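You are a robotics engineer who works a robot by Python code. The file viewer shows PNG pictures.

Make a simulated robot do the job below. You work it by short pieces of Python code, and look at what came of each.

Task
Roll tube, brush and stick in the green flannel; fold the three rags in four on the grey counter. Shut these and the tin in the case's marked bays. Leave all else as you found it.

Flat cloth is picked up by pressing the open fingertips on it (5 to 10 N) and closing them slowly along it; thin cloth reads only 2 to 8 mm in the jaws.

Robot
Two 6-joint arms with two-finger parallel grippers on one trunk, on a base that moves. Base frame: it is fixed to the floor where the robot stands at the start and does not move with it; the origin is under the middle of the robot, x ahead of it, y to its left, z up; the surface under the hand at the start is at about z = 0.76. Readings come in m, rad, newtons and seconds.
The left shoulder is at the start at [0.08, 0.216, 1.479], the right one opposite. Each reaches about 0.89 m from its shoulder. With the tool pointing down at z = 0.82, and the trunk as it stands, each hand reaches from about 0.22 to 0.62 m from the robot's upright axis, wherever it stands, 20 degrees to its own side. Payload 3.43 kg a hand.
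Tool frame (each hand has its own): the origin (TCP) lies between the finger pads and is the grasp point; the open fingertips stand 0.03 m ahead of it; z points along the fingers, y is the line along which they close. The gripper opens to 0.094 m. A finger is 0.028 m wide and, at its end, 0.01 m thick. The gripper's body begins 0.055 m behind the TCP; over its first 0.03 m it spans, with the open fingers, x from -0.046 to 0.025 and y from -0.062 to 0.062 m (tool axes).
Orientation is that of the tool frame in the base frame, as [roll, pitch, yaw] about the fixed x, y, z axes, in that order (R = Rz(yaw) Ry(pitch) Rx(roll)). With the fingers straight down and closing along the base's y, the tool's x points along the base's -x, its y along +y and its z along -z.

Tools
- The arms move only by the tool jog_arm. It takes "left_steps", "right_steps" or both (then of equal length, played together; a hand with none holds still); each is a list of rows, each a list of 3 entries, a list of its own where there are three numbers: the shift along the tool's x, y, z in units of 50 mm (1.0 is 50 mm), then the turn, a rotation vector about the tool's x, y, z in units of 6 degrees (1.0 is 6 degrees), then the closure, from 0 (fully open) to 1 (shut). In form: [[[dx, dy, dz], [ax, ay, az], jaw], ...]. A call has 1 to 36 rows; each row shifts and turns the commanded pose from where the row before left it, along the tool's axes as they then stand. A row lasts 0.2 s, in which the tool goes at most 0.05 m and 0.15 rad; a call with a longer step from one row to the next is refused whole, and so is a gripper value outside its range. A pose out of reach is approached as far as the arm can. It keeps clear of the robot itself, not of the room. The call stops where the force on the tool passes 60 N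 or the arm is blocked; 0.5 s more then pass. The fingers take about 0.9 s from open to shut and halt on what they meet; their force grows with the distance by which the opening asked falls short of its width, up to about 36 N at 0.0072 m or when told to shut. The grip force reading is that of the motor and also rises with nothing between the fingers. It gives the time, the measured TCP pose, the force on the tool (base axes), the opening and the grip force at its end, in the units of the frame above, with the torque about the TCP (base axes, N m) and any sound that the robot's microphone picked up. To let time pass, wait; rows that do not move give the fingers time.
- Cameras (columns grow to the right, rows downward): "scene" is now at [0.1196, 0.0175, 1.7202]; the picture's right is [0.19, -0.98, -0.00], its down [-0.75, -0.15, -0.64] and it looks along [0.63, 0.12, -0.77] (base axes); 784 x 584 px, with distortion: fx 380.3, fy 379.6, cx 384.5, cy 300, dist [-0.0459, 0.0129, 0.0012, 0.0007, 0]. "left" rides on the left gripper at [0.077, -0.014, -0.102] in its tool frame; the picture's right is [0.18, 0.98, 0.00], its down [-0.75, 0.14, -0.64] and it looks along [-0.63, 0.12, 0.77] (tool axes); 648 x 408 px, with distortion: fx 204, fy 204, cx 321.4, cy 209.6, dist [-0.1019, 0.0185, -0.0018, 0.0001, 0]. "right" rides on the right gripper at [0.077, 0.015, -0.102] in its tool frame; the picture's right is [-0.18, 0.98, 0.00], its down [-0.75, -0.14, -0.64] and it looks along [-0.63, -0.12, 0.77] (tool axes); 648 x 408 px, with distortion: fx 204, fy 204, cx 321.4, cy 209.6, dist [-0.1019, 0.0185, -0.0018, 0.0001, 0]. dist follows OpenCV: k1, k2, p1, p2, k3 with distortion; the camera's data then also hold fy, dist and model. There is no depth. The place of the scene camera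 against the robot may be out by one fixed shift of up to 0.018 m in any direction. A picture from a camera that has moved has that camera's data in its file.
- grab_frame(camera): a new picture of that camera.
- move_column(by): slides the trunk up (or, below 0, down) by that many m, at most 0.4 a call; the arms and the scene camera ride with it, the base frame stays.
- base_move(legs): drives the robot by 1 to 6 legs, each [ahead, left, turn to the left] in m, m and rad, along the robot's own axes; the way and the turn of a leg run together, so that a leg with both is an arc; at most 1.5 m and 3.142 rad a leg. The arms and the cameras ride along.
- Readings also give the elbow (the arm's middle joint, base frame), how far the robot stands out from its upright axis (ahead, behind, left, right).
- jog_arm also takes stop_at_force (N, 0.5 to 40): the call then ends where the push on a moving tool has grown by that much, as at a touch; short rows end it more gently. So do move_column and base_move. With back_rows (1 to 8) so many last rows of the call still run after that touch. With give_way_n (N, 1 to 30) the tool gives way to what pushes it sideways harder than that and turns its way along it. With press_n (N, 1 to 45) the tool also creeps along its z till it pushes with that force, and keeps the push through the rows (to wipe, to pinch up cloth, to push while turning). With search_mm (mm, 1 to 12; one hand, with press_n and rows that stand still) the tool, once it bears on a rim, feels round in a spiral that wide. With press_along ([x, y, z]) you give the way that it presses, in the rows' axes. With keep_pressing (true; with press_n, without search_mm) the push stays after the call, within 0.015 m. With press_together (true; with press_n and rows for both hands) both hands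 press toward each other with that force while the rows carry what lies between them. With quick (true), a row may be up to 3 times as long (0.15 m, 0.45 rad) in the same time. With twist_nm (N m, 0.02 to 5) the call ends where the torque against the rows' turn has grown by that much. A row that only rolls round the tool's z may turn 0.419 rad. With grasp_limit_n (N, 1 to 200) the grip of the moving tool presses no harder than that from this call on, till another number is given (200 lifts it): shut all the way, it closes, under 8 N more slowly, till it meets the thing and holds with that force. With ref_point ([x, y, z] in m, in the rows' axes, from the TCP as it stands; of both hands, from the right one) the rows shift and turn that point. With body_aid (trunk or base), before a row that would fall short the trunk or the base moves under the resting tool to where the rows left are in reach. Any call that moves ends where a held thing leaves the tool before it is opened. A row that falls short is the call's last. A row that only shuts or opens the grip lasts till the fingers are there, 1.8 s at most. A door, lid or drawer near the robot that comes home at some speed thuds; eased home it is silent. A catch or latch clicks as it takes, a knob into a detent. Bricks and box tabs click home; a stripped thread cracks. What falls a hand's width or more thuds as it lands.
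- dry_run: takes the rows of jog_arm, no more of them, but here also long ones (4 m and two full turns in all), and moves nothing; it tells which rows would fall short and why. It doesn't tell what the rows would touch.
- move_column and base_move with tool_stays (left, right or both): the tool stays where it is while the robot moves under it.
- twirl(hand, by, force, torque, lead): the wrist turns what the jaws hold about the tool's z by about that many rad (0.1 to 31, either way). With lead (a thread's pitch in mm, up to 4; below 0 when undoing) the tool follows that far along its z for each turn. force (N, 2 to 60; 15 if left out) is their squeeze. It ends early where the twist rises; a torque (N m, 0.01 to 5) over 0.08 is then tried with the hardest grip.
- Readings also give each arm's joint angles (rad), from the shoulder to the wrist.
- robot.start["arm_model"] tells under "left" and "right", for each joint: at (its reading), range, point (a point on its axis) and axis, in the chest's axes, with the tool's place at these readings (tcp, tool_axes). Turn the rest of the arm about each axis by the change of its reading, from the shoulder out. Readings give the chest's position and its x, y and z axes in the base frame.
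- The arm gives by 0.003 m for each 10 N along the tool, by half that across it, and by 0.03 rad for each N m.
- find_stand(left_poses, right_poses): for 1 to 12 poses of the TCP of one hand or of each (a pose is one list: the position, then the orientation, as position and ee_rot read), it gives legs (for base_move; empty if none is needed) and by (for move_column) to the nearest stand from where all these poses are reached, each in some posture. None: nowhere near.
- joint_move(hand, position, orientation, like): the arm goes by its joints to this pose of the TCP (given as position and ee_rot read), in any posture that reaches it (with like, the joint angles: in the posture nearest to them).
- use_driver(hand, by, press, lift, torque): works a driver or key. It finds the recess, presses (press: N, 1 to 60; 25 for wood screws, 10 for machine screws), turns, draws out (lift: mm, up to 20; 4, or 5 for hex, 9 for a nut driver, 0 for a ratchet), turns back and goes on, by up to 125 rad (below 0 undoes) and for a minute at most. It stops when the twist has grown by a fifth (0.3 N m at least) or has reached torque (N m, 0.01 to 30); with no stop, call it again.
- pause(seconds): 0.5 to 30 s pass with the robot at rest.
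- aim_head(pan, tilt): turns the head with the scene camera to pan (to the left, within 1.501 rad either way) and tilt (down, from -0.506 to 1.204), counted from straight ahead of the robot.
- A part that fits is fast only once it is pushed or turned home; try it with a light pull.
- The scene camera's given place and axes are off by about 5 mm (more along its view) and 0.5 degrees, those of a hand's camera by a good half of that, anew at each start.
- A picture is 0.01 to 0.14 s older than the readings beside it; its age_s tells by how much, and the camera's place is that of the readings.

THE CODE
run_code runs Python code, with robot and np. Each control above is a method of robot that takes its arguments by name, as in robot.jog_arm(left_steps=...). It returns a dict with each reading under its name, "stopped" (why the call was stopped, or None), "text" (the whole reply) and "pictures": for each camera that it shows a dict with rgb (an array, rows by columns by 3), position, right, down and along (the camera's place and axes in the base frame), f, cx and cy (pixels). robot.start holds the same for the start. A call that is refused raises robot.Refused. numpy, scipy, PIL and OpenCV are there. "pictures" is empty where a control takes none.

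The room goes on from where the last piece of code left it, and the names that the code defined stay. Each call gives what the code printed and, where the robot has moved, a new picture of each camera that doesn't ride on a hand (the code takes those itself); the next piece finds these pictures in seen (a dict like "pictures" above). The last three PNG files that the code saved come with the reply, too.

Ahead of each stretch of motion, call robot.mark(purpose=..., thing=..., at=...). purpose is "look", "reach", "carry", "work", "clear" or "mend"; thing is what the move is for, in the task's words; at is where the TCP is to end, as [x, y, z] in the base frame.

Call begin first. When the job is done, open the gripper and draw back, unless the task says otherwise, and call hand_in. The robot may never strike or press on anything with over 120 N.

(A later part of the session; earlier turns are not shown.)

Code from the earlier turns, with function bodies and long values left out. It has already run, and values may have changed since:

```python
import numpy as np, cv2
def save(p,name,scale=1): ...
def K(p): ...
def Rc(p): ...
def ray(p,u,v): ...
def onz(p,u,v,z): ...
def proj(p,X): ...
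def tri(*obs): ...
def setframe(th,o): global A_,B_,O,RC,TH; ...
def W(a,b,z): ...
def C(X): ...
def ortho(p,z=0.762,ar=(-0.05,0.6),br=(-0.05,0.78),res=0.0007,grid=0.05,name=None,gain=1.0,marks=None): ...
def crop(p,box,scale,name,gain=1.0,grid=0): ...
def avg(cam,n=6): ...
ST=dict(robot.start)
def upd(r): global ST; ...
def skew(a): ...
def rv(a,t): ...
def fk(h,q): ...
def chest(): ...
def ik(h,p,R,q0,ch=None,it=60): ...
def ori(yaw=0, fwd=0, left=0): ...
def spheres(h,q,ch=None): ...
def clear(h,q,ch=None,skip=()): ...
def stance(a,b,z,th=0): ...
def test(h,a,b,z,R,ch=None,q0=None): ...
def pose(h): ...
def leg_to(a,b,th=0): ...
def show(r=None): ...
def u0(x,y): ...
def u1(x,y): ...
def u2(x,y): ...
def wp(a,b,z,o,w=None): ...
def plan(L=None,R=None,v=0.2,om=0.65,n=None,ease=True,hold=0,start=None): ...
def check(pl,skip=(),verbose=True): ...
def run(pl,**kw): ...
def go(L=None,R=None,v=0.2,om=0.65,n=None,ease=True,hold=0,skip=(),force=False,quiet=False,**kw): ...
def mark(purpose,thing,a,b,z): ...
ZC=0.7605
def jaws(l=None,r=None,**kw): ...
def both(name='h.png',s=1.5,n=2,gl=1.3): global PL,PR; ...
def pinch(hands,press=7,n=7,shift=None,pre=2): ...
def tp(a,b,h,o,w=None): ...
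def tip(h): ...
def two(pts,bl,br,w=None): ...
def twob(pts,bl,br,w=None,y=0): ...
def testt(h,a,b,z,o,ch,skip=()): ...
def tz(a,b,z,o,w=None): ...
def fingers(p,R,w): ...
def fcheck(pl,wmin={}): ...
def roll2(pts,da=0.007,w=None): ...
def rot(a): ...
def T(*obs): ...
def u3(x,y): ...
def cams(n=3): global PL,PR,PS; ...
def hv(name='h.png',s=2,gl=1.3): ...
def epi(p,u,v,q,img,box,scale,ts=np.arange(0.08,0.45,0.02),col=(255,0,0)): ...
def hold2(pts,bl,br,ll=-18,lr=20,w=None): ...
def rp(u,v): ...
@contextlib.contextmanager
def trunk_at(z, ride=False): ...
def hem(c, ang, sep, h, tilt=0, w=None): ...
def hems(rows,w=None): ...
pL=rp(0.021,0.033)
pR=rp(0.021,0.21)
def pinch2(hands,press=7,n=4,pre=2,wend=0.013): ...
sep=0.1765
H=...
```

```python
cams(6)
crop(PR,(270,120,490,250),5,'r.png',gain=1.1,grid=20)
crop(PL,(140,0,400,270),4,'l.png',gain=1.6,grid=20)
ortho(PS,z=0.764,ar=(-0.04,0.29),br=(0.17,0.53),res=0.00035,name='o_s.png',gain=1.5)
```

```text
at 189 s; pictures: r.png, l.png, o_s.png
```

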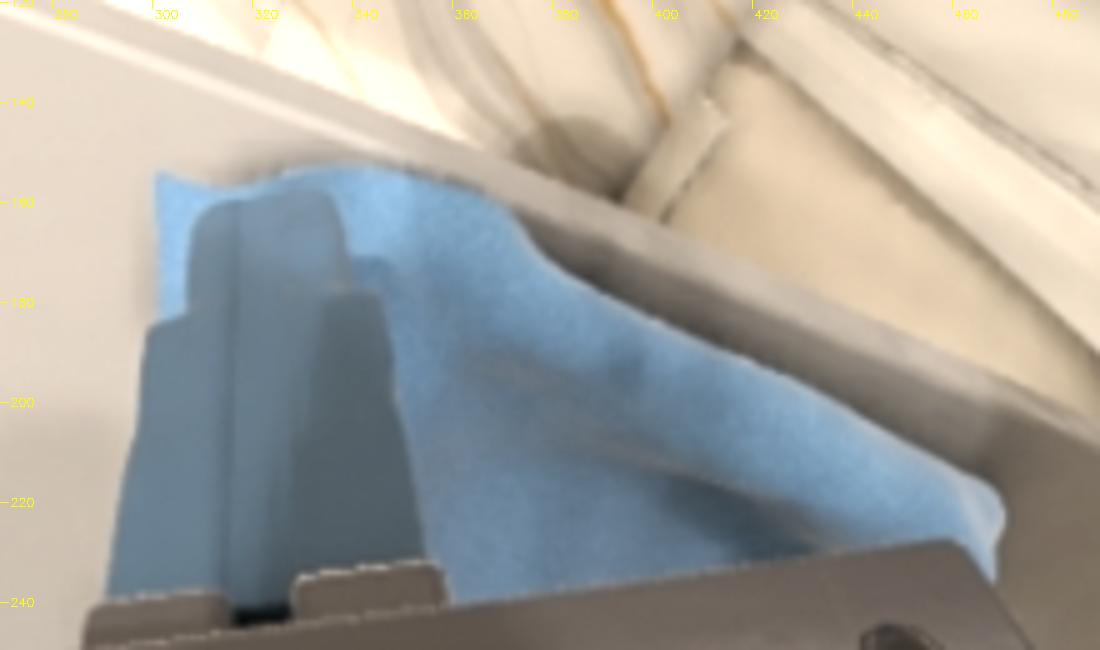

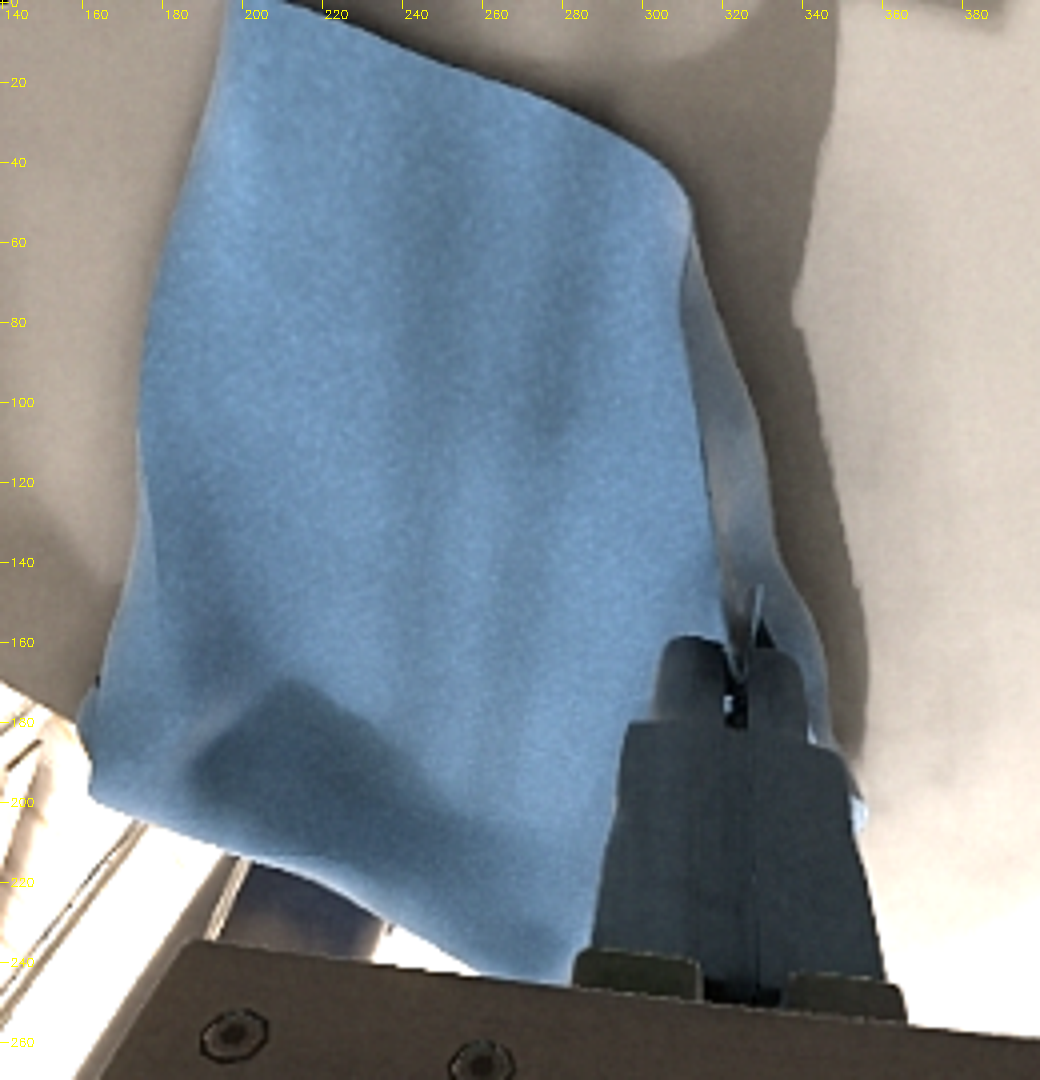

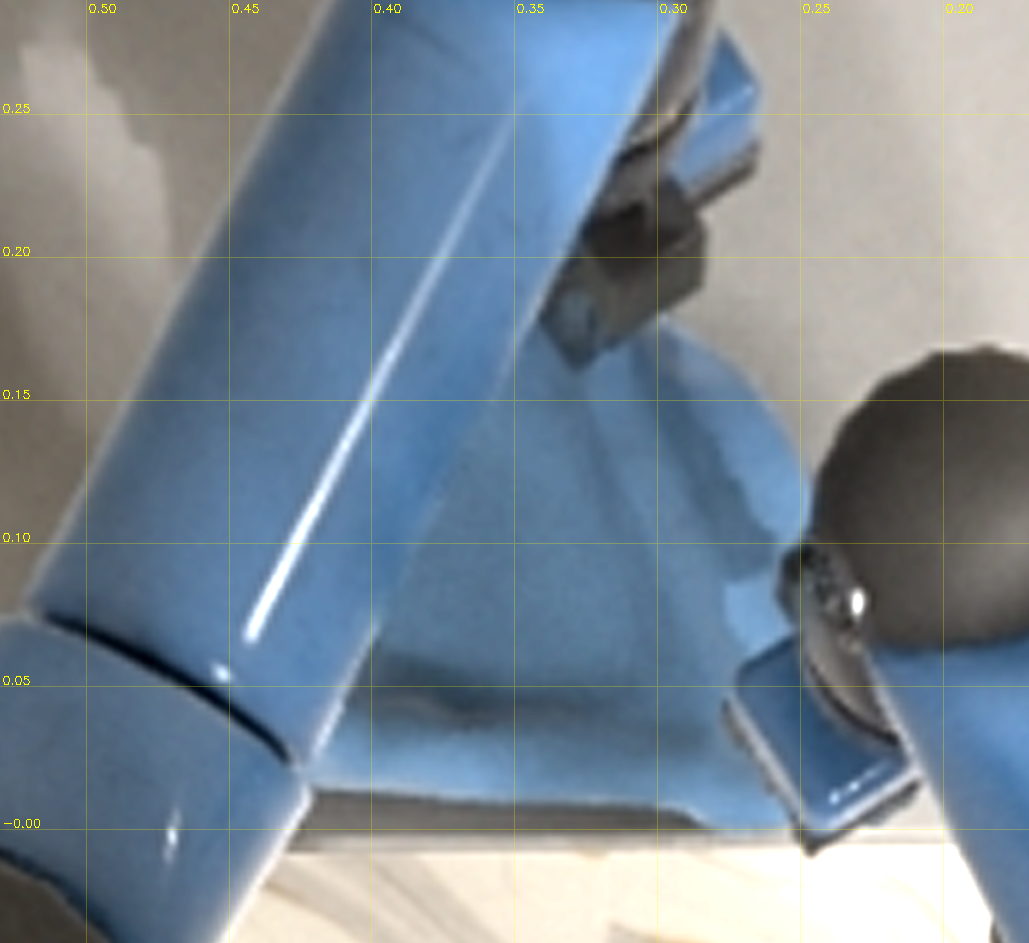

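```python
for uv in [(300.8,154),(301.3,170),(301.6,183),(316,157),(340,152.5),(370,160)]:
    print(uv,C(onz(PR,uv[0],uv[1],ZC+0.002)).round(4),C(onz(PR,uv[0],uv[1],ZC+0.008)).round(4))
for uv in [(356,205),(347,180),(340,152),(332,130)]:
    print('L',uv,C(onz(PL,uv[0],uv[1],ZC+0.003)).round(4))
ortho(PR,z=0.763,ar=(-0.04,0.16),br=(0.17,0.40),res=0.00025,name='o_r.png',gain=1.1,grid=0.02)
```

```text
(300.8, 154) [0.0223 0.2184 0.7625] [0.0196 0.218  0.7685]
(301.3, 170) [0.0387 0.2245 0.7625] [0.0355 0.2239 0.7685]
(301.6, 183) [0.0534 0.2299 0.7625] [0.0497 0.2291 0.7685]
(316, 157) [0.0197 0.2332 0.7625] [0.0171 0.2323 0.7685]
(340, 152.5) [0.0064 0.253  0.7625] [0.0042 0.2515 0.7685]
(370, 160) [0.002  0.284  0.7625] [-1.000e-04  2.815e-01  7.685e-01]
L (356, 205) [0.1345 0.2511 0.7635]
L (347, 180) [0.1503 0.2843 0.7635]
L (340, 152) [0.1672 0.3128 0.7635]
L (332, 130) [0.1771 0.3337 0.7635]
at 189 s; pictures: o_r.png
```

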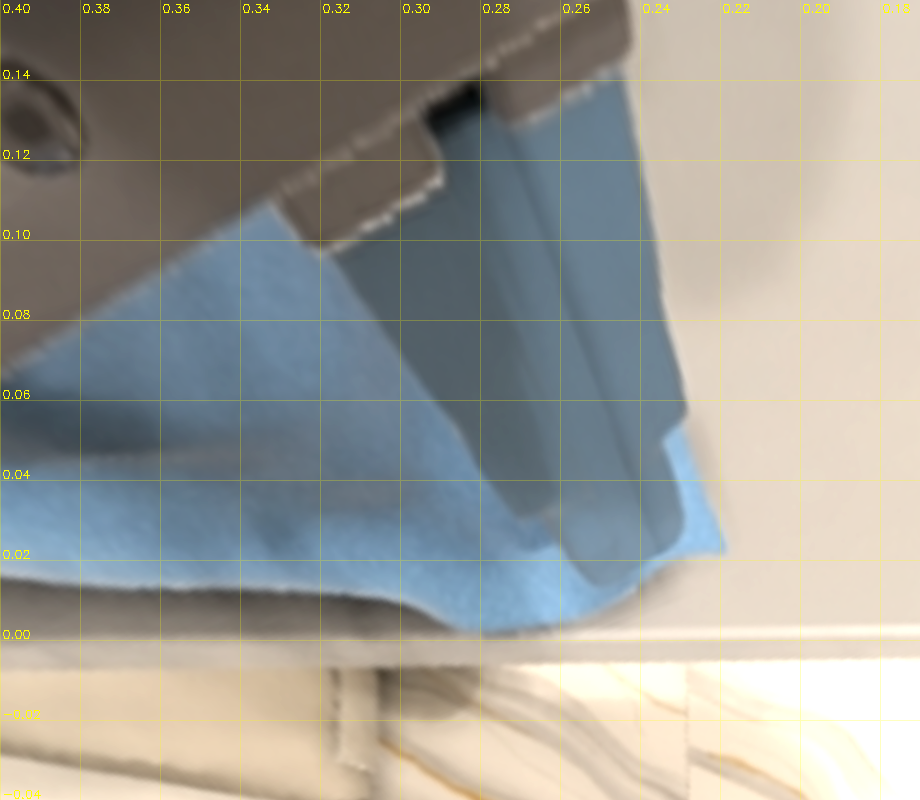

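```python
q=np.array([0.052,0.2295])+0.030*np.array([-0.345,0.94])
mark('mend','blue rag',q[0],q[1],ZC+0.031)
go(R=[tp(q[0]-0.008,q[1]-0.005,0.03,(25,0,0),0.048),tp(q[0],q[1],0.014,(20,0,0),0.048),tp(q[0],q[1],0.0025,(20,0,0),0.048)],v=0.07,skip=('counter',),quiet=True)
print(ST['right_gripper_width'])
cams(2); crop(PR,(200,90,460,260),4,'r0.png',gain=1.1,grid=20)
t0=ST['clock']
r=pinch2(('right',),n=4,pre=1)
r=jaws(r=0.0)
cams(3); crop(PR,(200,90,460,260),4,'r1.png',gain=1.1,grid=20)
show()
```

```text
0.0481
t=194.4 stopped=None
 left C=[0.1575 0.3294 0.8488] w=0.0017 gf=36.2 F=[-1.   1.1 -0.2]
 right C=[0.042  0.2582 0.7913] w=0.0101 gf=32.1 F=[-3.3  1.   8.5]
 chest [-0.329  0.317  1.431]
 right joints allow a turn about the tool's z of: [2.793, -3.142]
t=194.7 stopped=None
 left C=[0.1577 0.3295 0.8487] w=0.0017 gf=36.0 F=[-1.   1.2 -0.2]
 right C=[0.042  0.2583 0.7913] w=0.0101 gf=32.0 F=[-3.7  0.7  8.6]
 chest [-0.328  0.317  1.431]
 right joints allow a turn about the tool's z of: [2.793, -3.142]
at 195 s; pictures: scene, r0.png, r1.png
```

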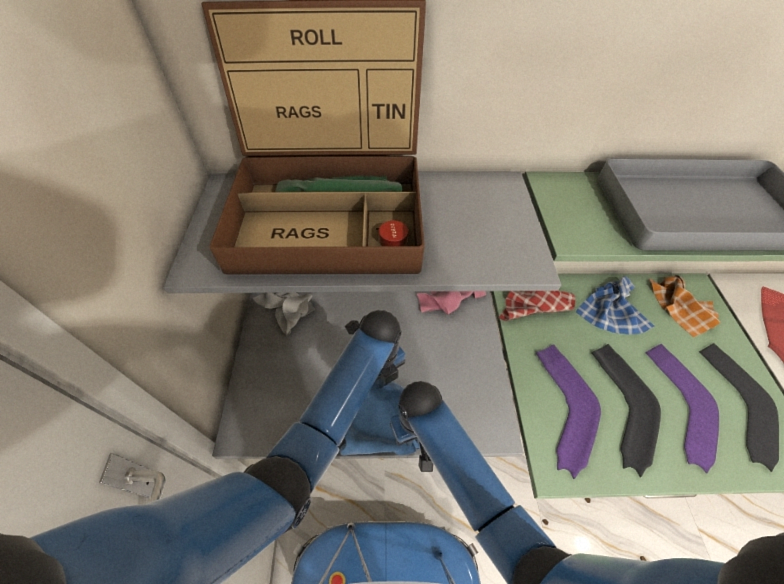

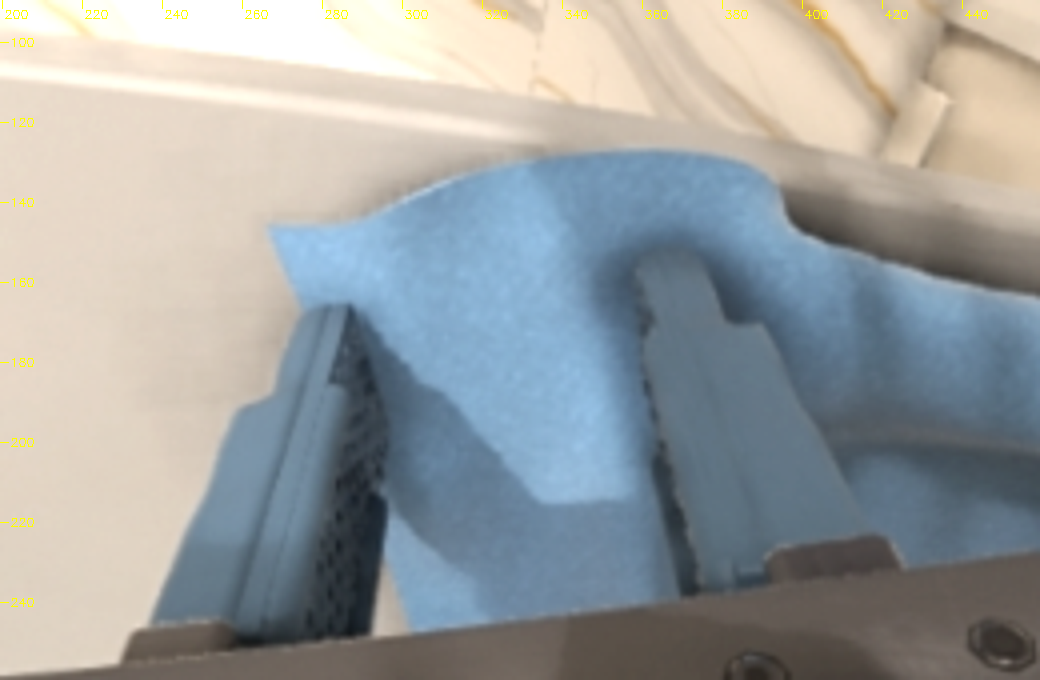

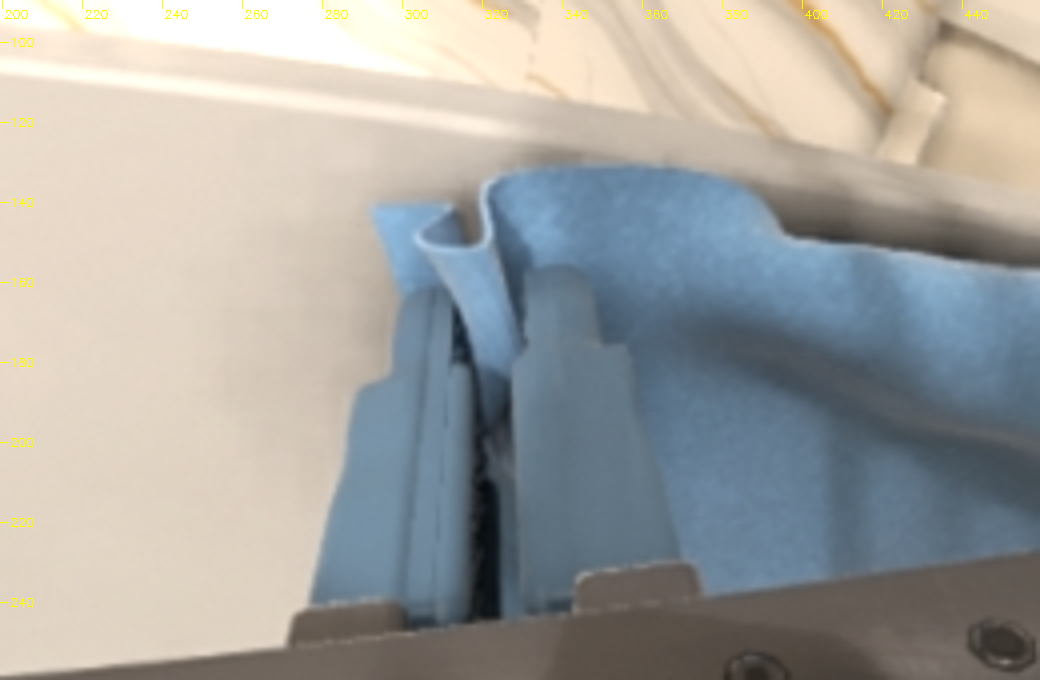

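```python
H=hems([((0.078,0.30),-42,0.16,0.105,2),((0.068,0.31),-24,0.168,0.175,9),((0.085,0.32),-6,0.171,0.222,17),((0.125,0.33),0,0.172,0.228,22)],w=0.0)
mark('work','blue rag',0.114,0.33,ZC+0.256)
go(L=[tp(0.150,0.34,0.068,(-145,0,0),0.0)]+H['L'],R=[tp(0.036,0.255,0.035,(27,0,0),0.0)]+H['R'],v=0.13,om=0.6,skip=('counter',),hold=2)
print(tip('left'),tip('right'))
cams(3); hv()
```

```text
left rows 16 ikerr 0.0001@1 clear (0.018, 'fore-shelf', 2) dq 0.13 qend [-0.39 -0.04  2.18 -0.14 -1.78 -1.24]
right rows 16 ikerr 0.0000@11 clear (0.05, 'body-shelf', 14) dq 0.13 qend [-0.46 -0.02  2.15 -0.17 -1.79 -1.17]
arm-arm (0.038, 'body', 'body', 1)
t=198.1 stopped=None
 left C=[0.1139 0.4156 1.0162] w=0.0017 gf=36.5 F=[-0.8 -0.5  3. ]
 right C=[0.1126 0.2444 1.0123] w=0.0025 gf=4.7 F=[-0.7 -0.1 -2.2]
 chest [-0.328  0.316  1.431]
 left joints allow a turn about the tool's z of: [1.745, -4.189]
 right joints allow a turn about the tool's z of: [4.014, -1.745]
[0.1251 0.4157 0.2279] [0.1238 0.2443 0.2239]
at 198 s; pictures: scene, h.png
```

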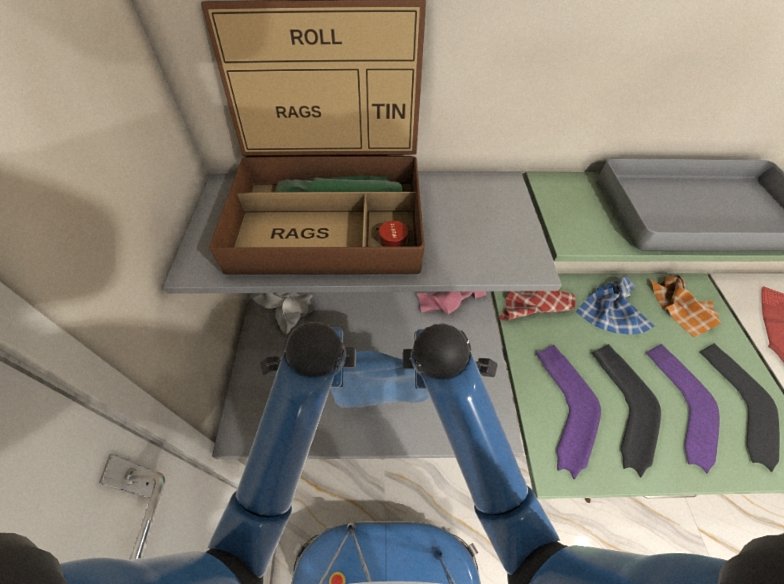

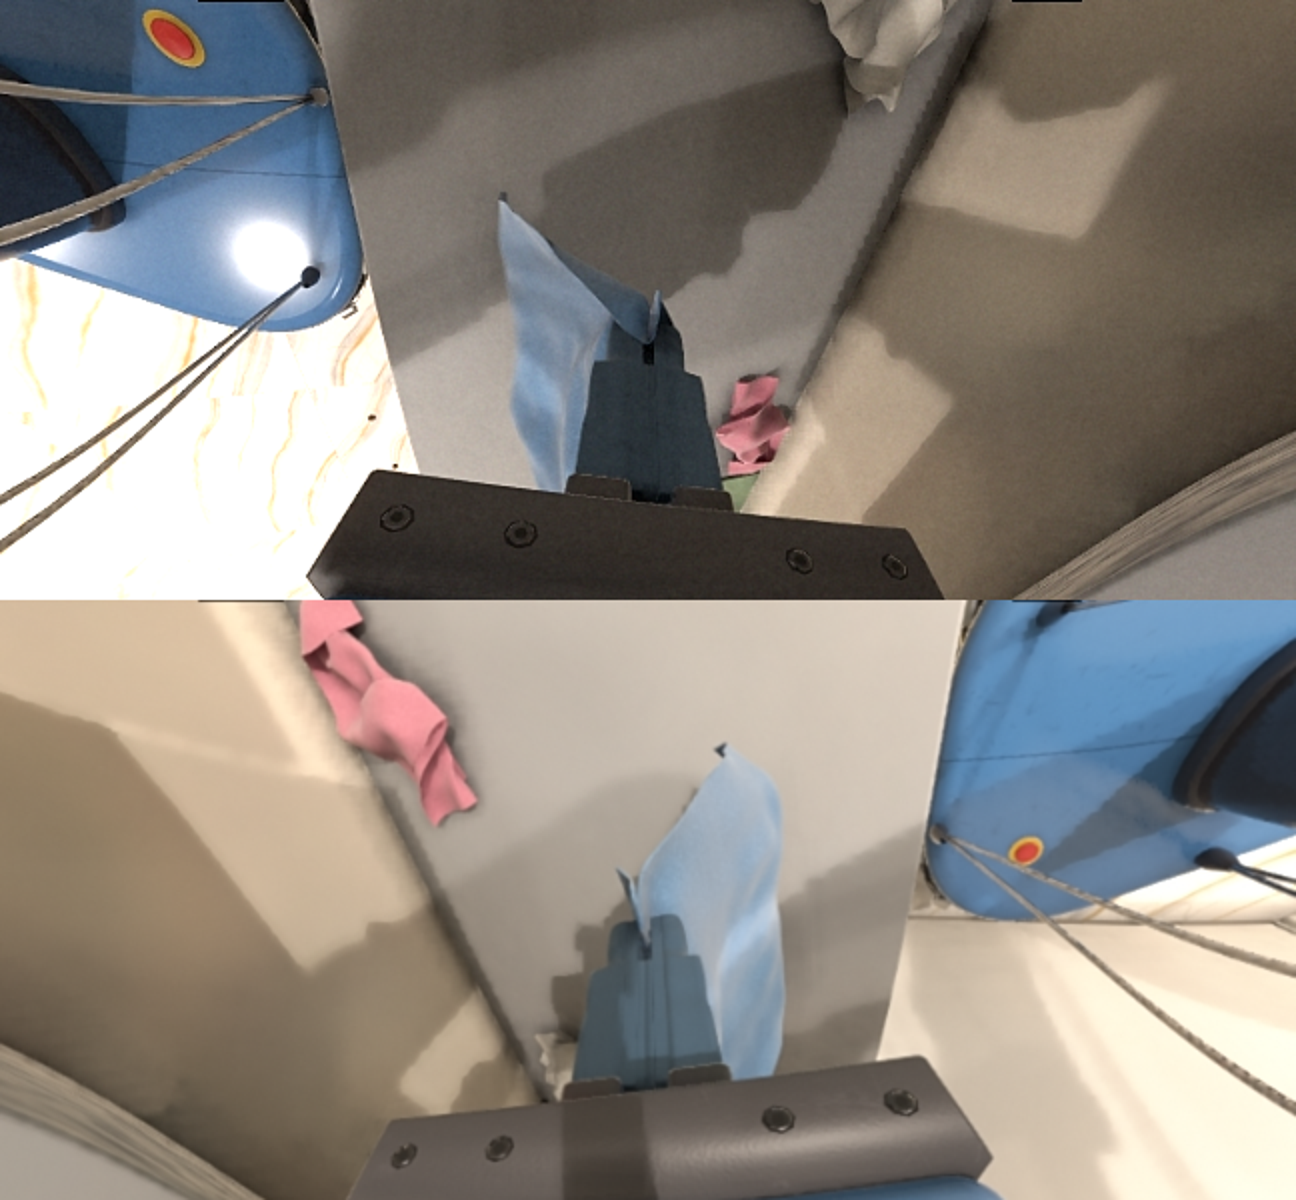

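```python
cams(6)
crop(PL,(220,80,360,260),6,'l.png',gain=1.7,grid=20)
crop(PR,(280,55,420,255),5,'r.png',gain=1.0,grid=20)
crop(PS,(310,330,450,430),8,'s.png',gain=1.4,grid=20)
```

```text
at 200 s; pictures: l.png, r.png, s.png
```

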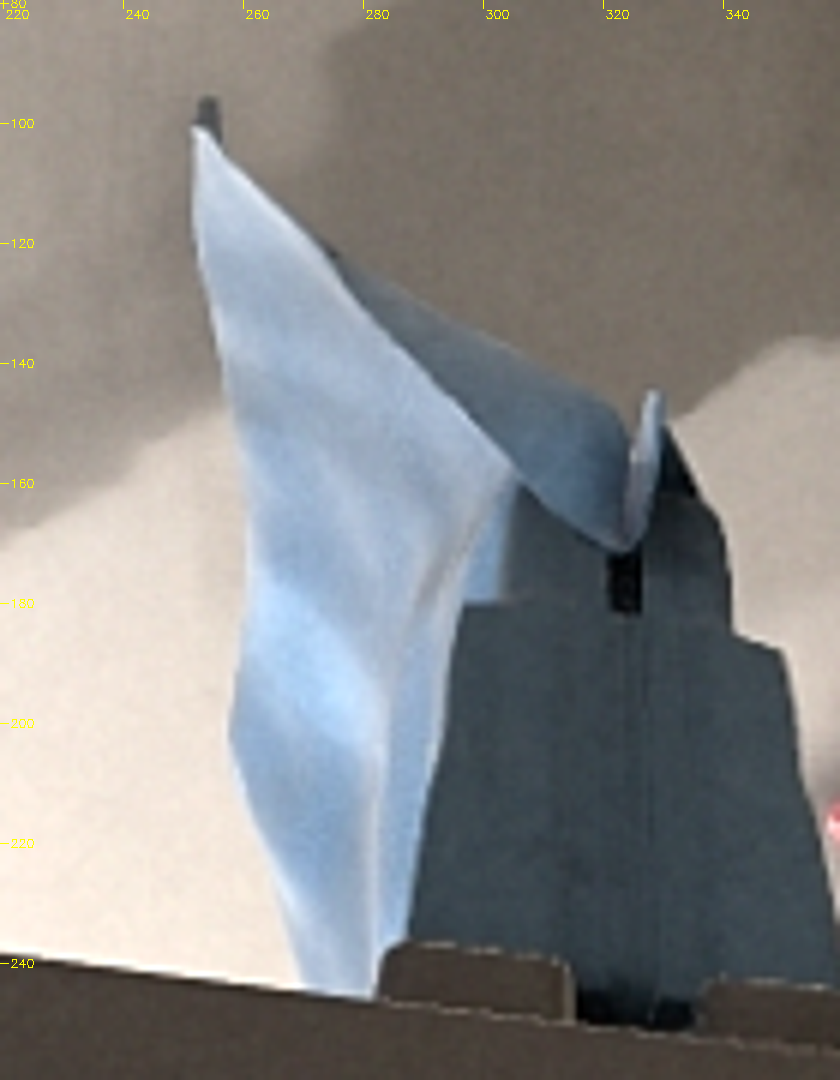

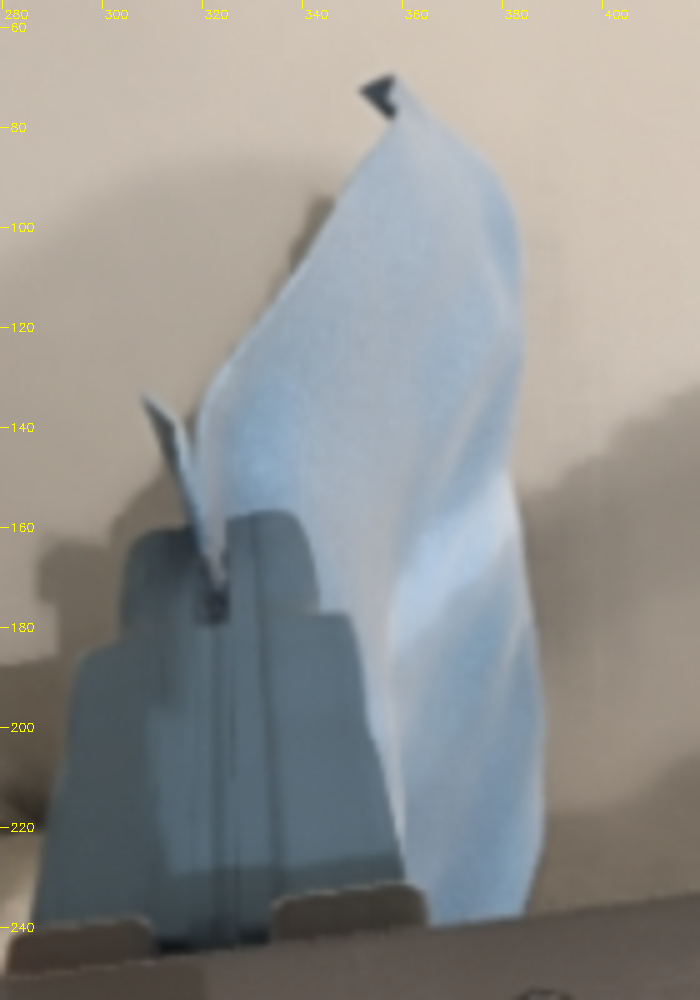

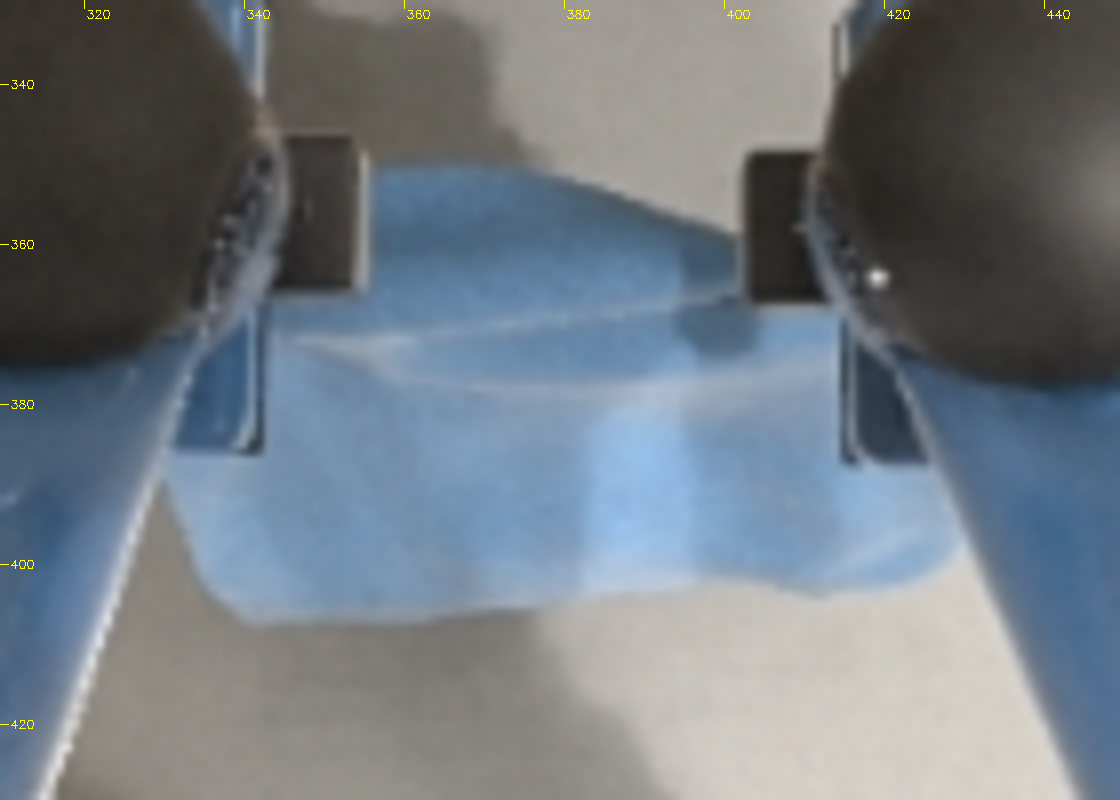

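```python
for nm,p,uv in [('Lc',PL,(252,101)),('Ltip',PL,(254,96)),('Rc',PR,(358,71)),('Rtip',PR,(352,73)),('Lmid',PL,(258,203)),('Rmid',PR,(388,200))]:
    print(nm)
    for h in (0,0.02,0.04,0.06,0.08):
        X=onz(p,uv[0],uv[1],ZC+h); print('  ',h,C(X).round(3)[:2],np.round(proj(PS,X),1))
for uv in [(340,407),(380,405),(412,404),(428,398)]:
    print(uv,[C(onz(PS,uv[0],uv[1],ZC+h)).round(3)[:2].tolist() for h in (0,0.04,0.08)])
```

```text
Lc
   0 [0.103 0.409] [[346.5 410.6]]
   0.02 [0.101 0.414] [[343.7 408.7]]
   0.04 [0.099 0.419] [[340.8 406.7]]
   0.06 [0.096 0.424] [[337.8 404.6]]
   0.08 [0.094 0.429] [[334.7 402.5]]
Ltip
   0 [0.106 0.417] [[343.5 409.4]]
   0.02 [0.104 0.421] [[340.8 407.5]]
   0.04 [0.101 0.425] [[338.1 405.6]]
   0.06 [0.099 0.43 ] [[335.2 403.6]]
   0.08 [0.096 0.434] [[332.2 401.5]]
Rc
   0 [0.147 0.203] [[430.3 393.6]]
   0.02 [0.142 0.201] [[432.1 392.4]]
   0.04 [0.137 0.199] [[434.  391.2]]
   0.06 [0.132 0.197] [[435.9 390. ]]
   0.08 [0.127 0.195] [[438.  388.6]]
Rtip
   0 [0.156 0.204] [[429.5 390.1]]
   0.02 [0.151 0.202] [[431.3 389. ]]
   0.04 [0.145 0.2  ] [[433.2 388. ]]
   0.06 [0.14  0.198] [[435.1 386.9]]
   0.08 [0.134 0.196] [[437.2 385.7]]
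Lmid
   0 [0.113 0.207] [[429.4 407. ]]
   0.02 [0.11  0.224] [[423.4 405.3]]
   0.04 [0.107 0.24 ] [[417.2 403.5]]
   0.06 [0.104 0.257] [[410.7 401.6]]
   0.08 [0.101 0.273] [[403.9 399.6]]
Rmid
   0 [0.103 0.439] [[334.4 410.7]]
   0.02 [0.101 0.423] [[340.1 408.9]]
   0.04 [0.098 0.407] [[346.  406.9]]
   0.06 [0.096 0.391] [[352.1 404.9]]
   0.08 [0.093 0.375] [[358.5 402.8]]
(340, 407) [[0.112, 0.426], [0.098, 0.421], [0.084, 0.416]]
(380, 405) [[0.118, 0.328], [0.103, 0.327], [0.088, 0.327]]
(412, 404) [[0.12, 0.25], [0.106, 0.252], [0.091, 0.255]]
(428, 398) [[0.136, 0.209], [0.12, 0.214], [0.105, 0.219]]
at 200 s; pictures: none, as the robot has not moved
```

```python
s=0.174
H=hems([((0.165,0.33),0,s,0.222,27),((0.190,0.33),0,s,0.200,30),((0.168,0.33),0,s,0.168,26),((0.11,0.33),0,s,0.118,16),((0.055,0.33),0,s,0.072,8),((0.022,0.33),0,s,0.05,5)],w=0.0)
mark('work','blue rag',0.02,0.33,ZC+0.08)
jaws(l=0.0,r=0.0)
go(**H,v=0.13,om=0.6,skip=('counter',),hold=1)
print(tip('left'),tip('right'))
cams(4); hv()
ortho(PS,z=0.763,ar=(-0.04,0.29),br=(0.15,0.53),res=0.00035,name='o_s.png',gain=1.5)
```

```text
left rows 14 ikerr 0.0001@13 clear (0.013, 'body-shelf', 3) dq 0.11 qend [-0.43 -0.22  1.83 -0.04 -1.53 -1.14]
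right rows 14 ikerr 0.0001@13 clear (0.013, 'body-shelf', 3) dq 0.11 qend [-0.52 -0.19  1.8  -0.04 -1.54 -1.05]
arm-arm (0.074, 'body', 'body', 0)
t=203.3 stopped=None
 left C=[0.0189 0.4166 0.84  ] w=0.0017 gf=36.2 F=[1.5 0.  3.3]
 right C=[0.02   0.2423 0.8396] w=0.0025 gf=4.7 F=[-1.2  0.7 -2.2]
 chest [-0.328  0.316  1.431]
 left joints allow a turn about the tool's z of: [1.745, -4.014]
 right joints allow a turn about the tool's z of: [4.014, -1.92]
[0.0215 0.4165 0.0496] [0.0227 0.2423 0.0492]
at 203 s; pictures: scene, h.png, o_s.png
```

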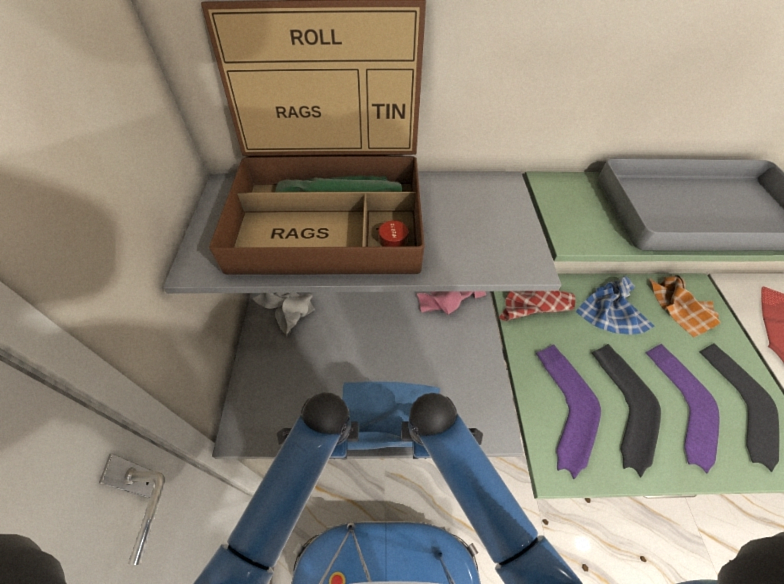

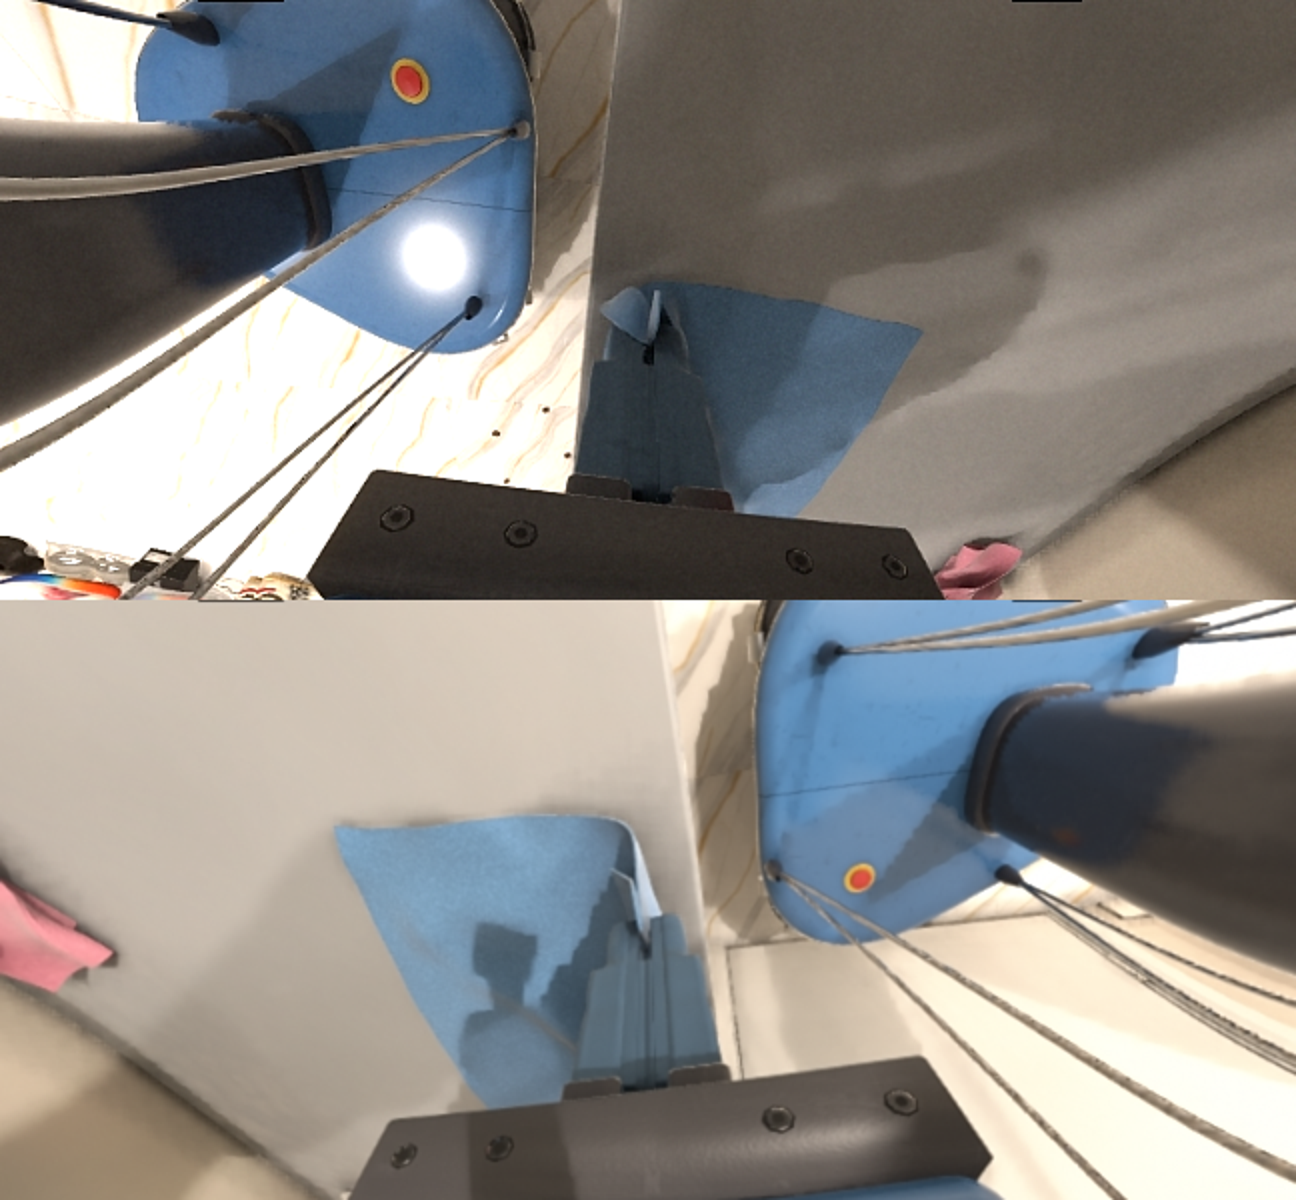

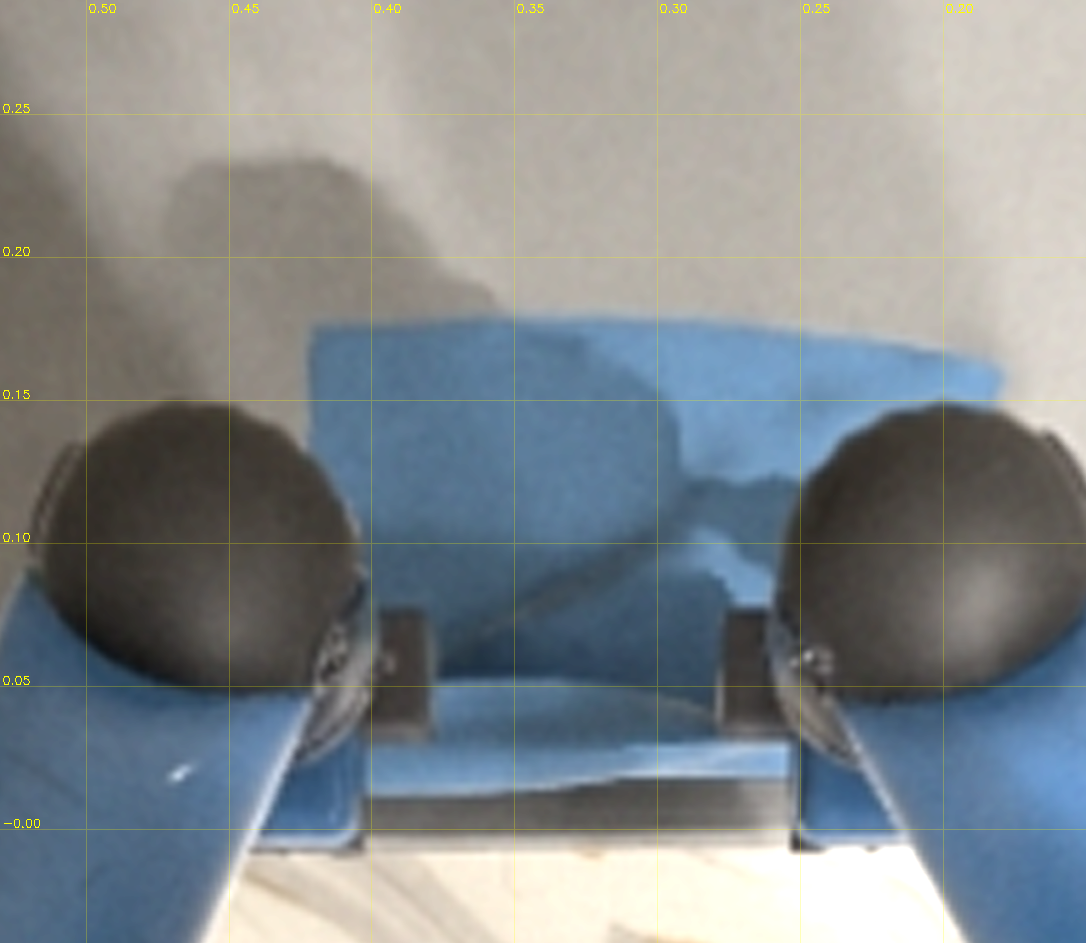

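```python
o=lambda s,y,t=0:(s*90+y,t,0)
mark('work','blue rag',0.133,0.30,ZC+0.04)
go(L=[tp(0.052,0.408,0.068,o(-1,-1,3),0.0),tp(0.100,0.395,0.062,o(-1,-3),0.0),tp(0.135,0.389,0.034,o(-1,-4),0.0),tp(0.147,0.388,0.009,o(-1,-4),0.0)],
   R=[tp(0.046,0.234,0.060,o(1,-1,3),0.0),tp(0.083,0.221,0.053,o(1,-3),0.0),tp(0.110,0.215,0.030,o(1,-4),0.0),tp(0.120,0.214,0.009,o(1,-4),0.0)],v=0.09,skip=('counter',),hold=1)
print(tip('left'),tip('right'))
cams(4); hv()
ortho(PS,z=0.763,ar=(-0.04,0.29),br=(0.15,0.53),res=0.00035,name='o_s.png',gain=1.5)
```

```text
left rows 12 ikerr 0.0000@9 clear (0.052, 'fore-shelf', 8) dq 0.09 qend [-0.35  0.21  1.23 -0.   -1.44 -1.29]
right rows 12 ikerr 0.0001@11 clear (0.073, 'fore-shelf', 8) dq 0.06 qend [-0.3   0.1   1.37 -0.   -1.47 -1.2 ]
arm-arm (0.078, 'body', 'body', 1)
t=205.9 stopped=None
 left C=[0.1471 0.3879 0.8007] w=0.0017 gf=36.2 F=[-0.8 -1.2  5.3]
 right C=[0.12   0.214  0.8003] w=0.0025 gf=4.9 F=[-1.2  3.5 -1.3]
 chest [-0.328  0.316  1.431]
 left joints allow a turn about the tool's z of: [1.571, -4.189]
 right joints allow a turn about the tool's z of: [4.189, -1.745]
[0.1473 0.3879 0.0102] [0.1199 0.2141 0.0098]
at 206 s; pictures: scene, h.png, o_s.png
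```

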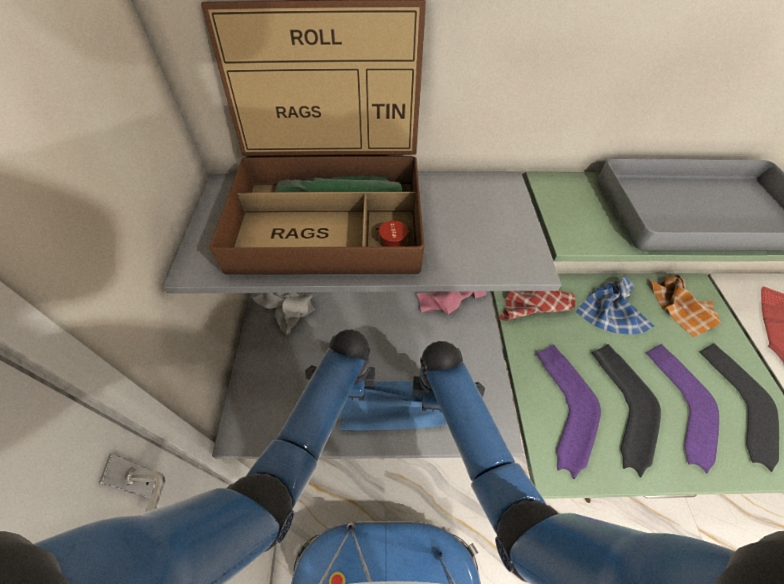

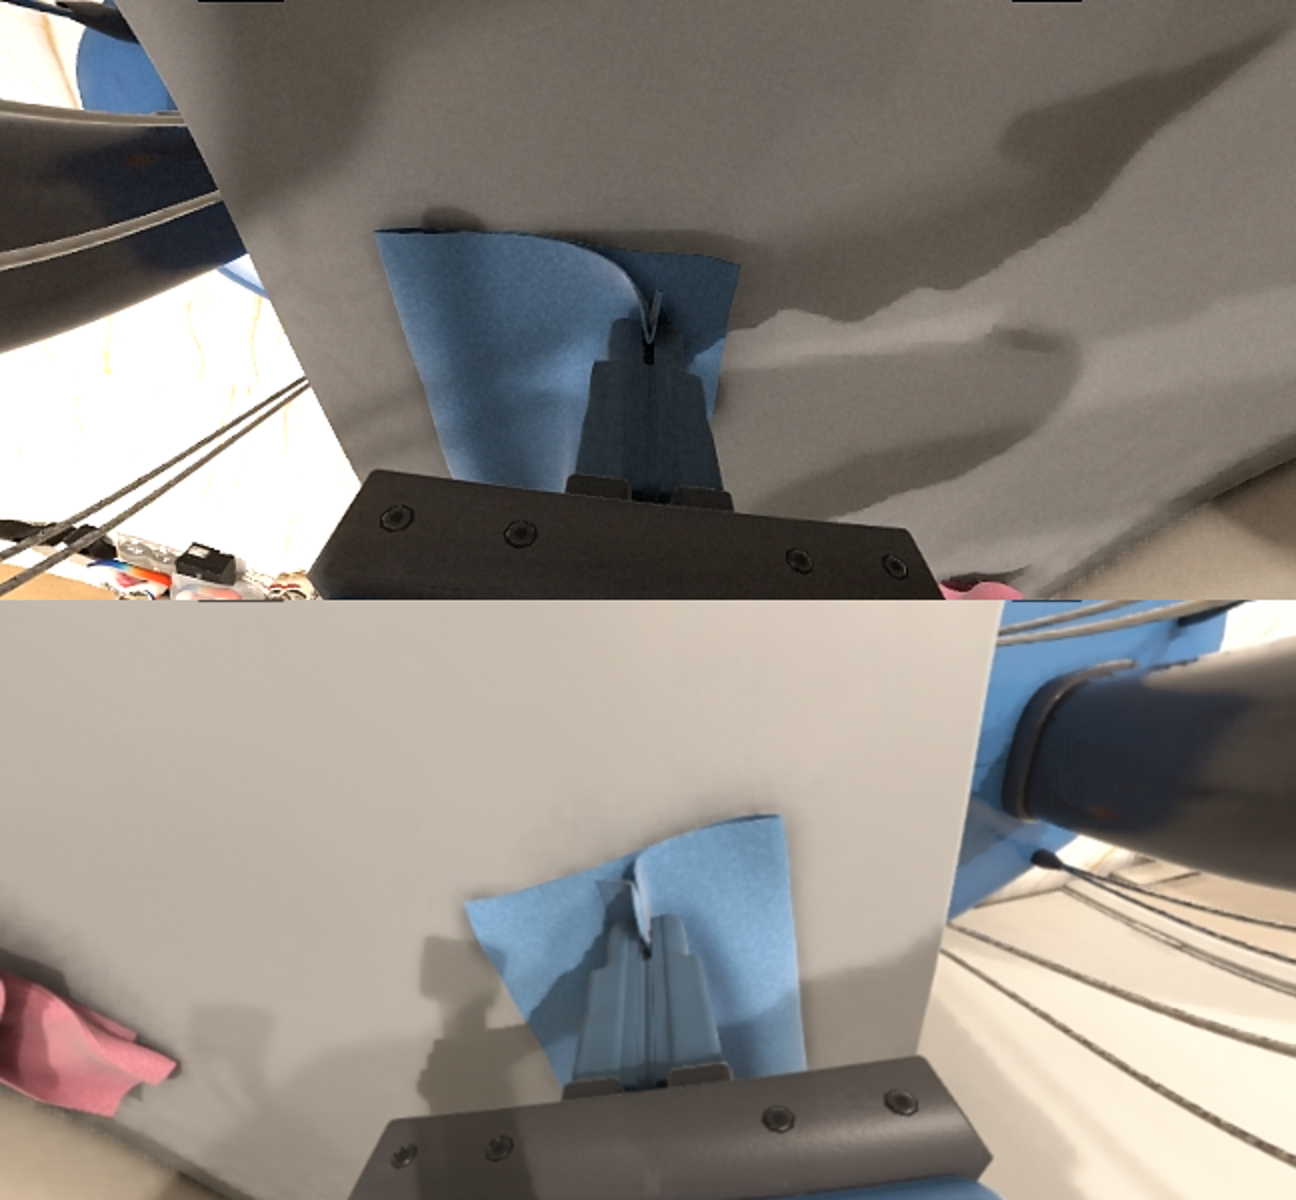

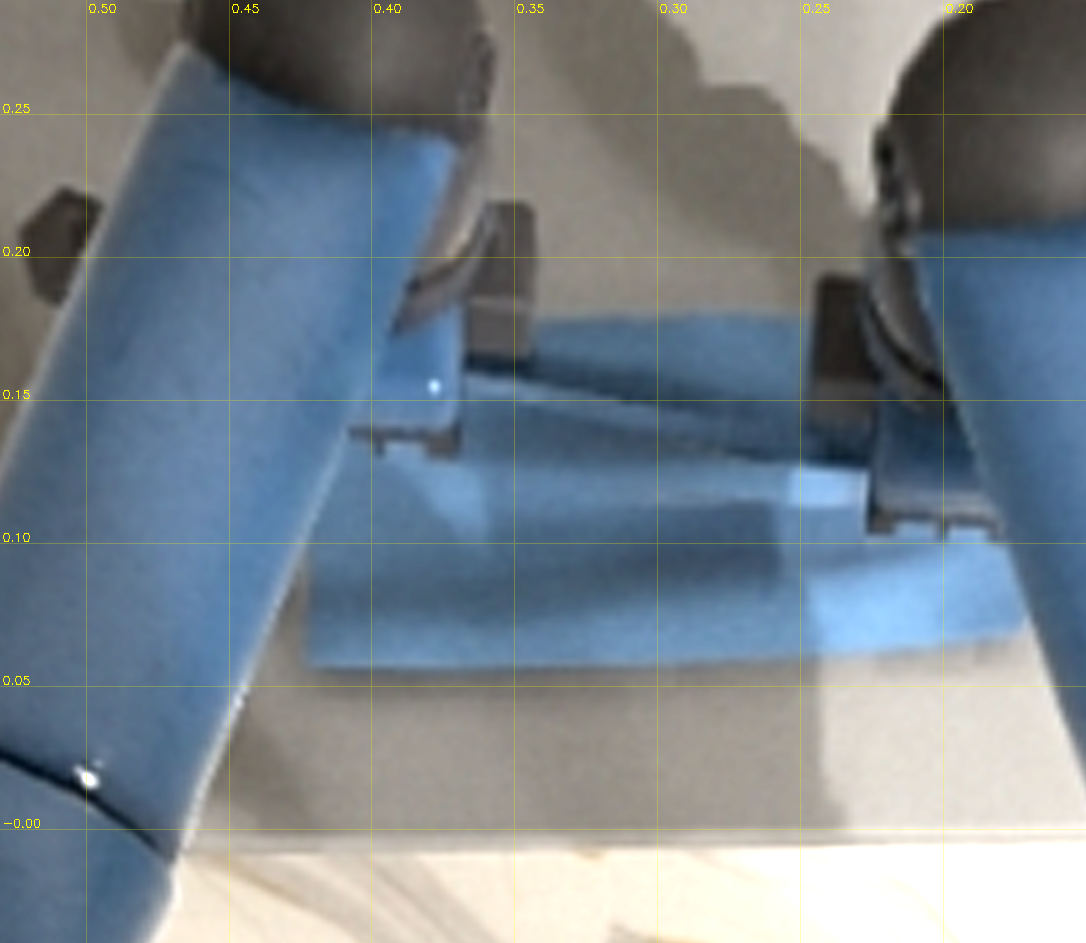

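```python
for nm,p,uv,h in [('R free',PR,(232.5,151.5),0.003),('R fold',PR,(390,108),0.008),('L free',PL,(370.5,132.5),0.003),('L fold',PL,(187.5,116),0.01)]:
    print(nm,C(onz(p,uv[0],uv[1],ZC+h)).round(4))
crop(PL,(180,100,400,240),5,'l.png',gain=1.7,grid=20)
crop(PR,(220,95,420,250),5,'r.png',gain=1.0,grid=20)
```

```text
R free [0.1783 0.1801 0.7635]
R fold [0.0669 0.1773 0.7685]
L free [0.1776 0.4222 0.7635]
L fold [0.0573 0.4232 0.7705]
at 206 s; pictures: l.png, r.png
```

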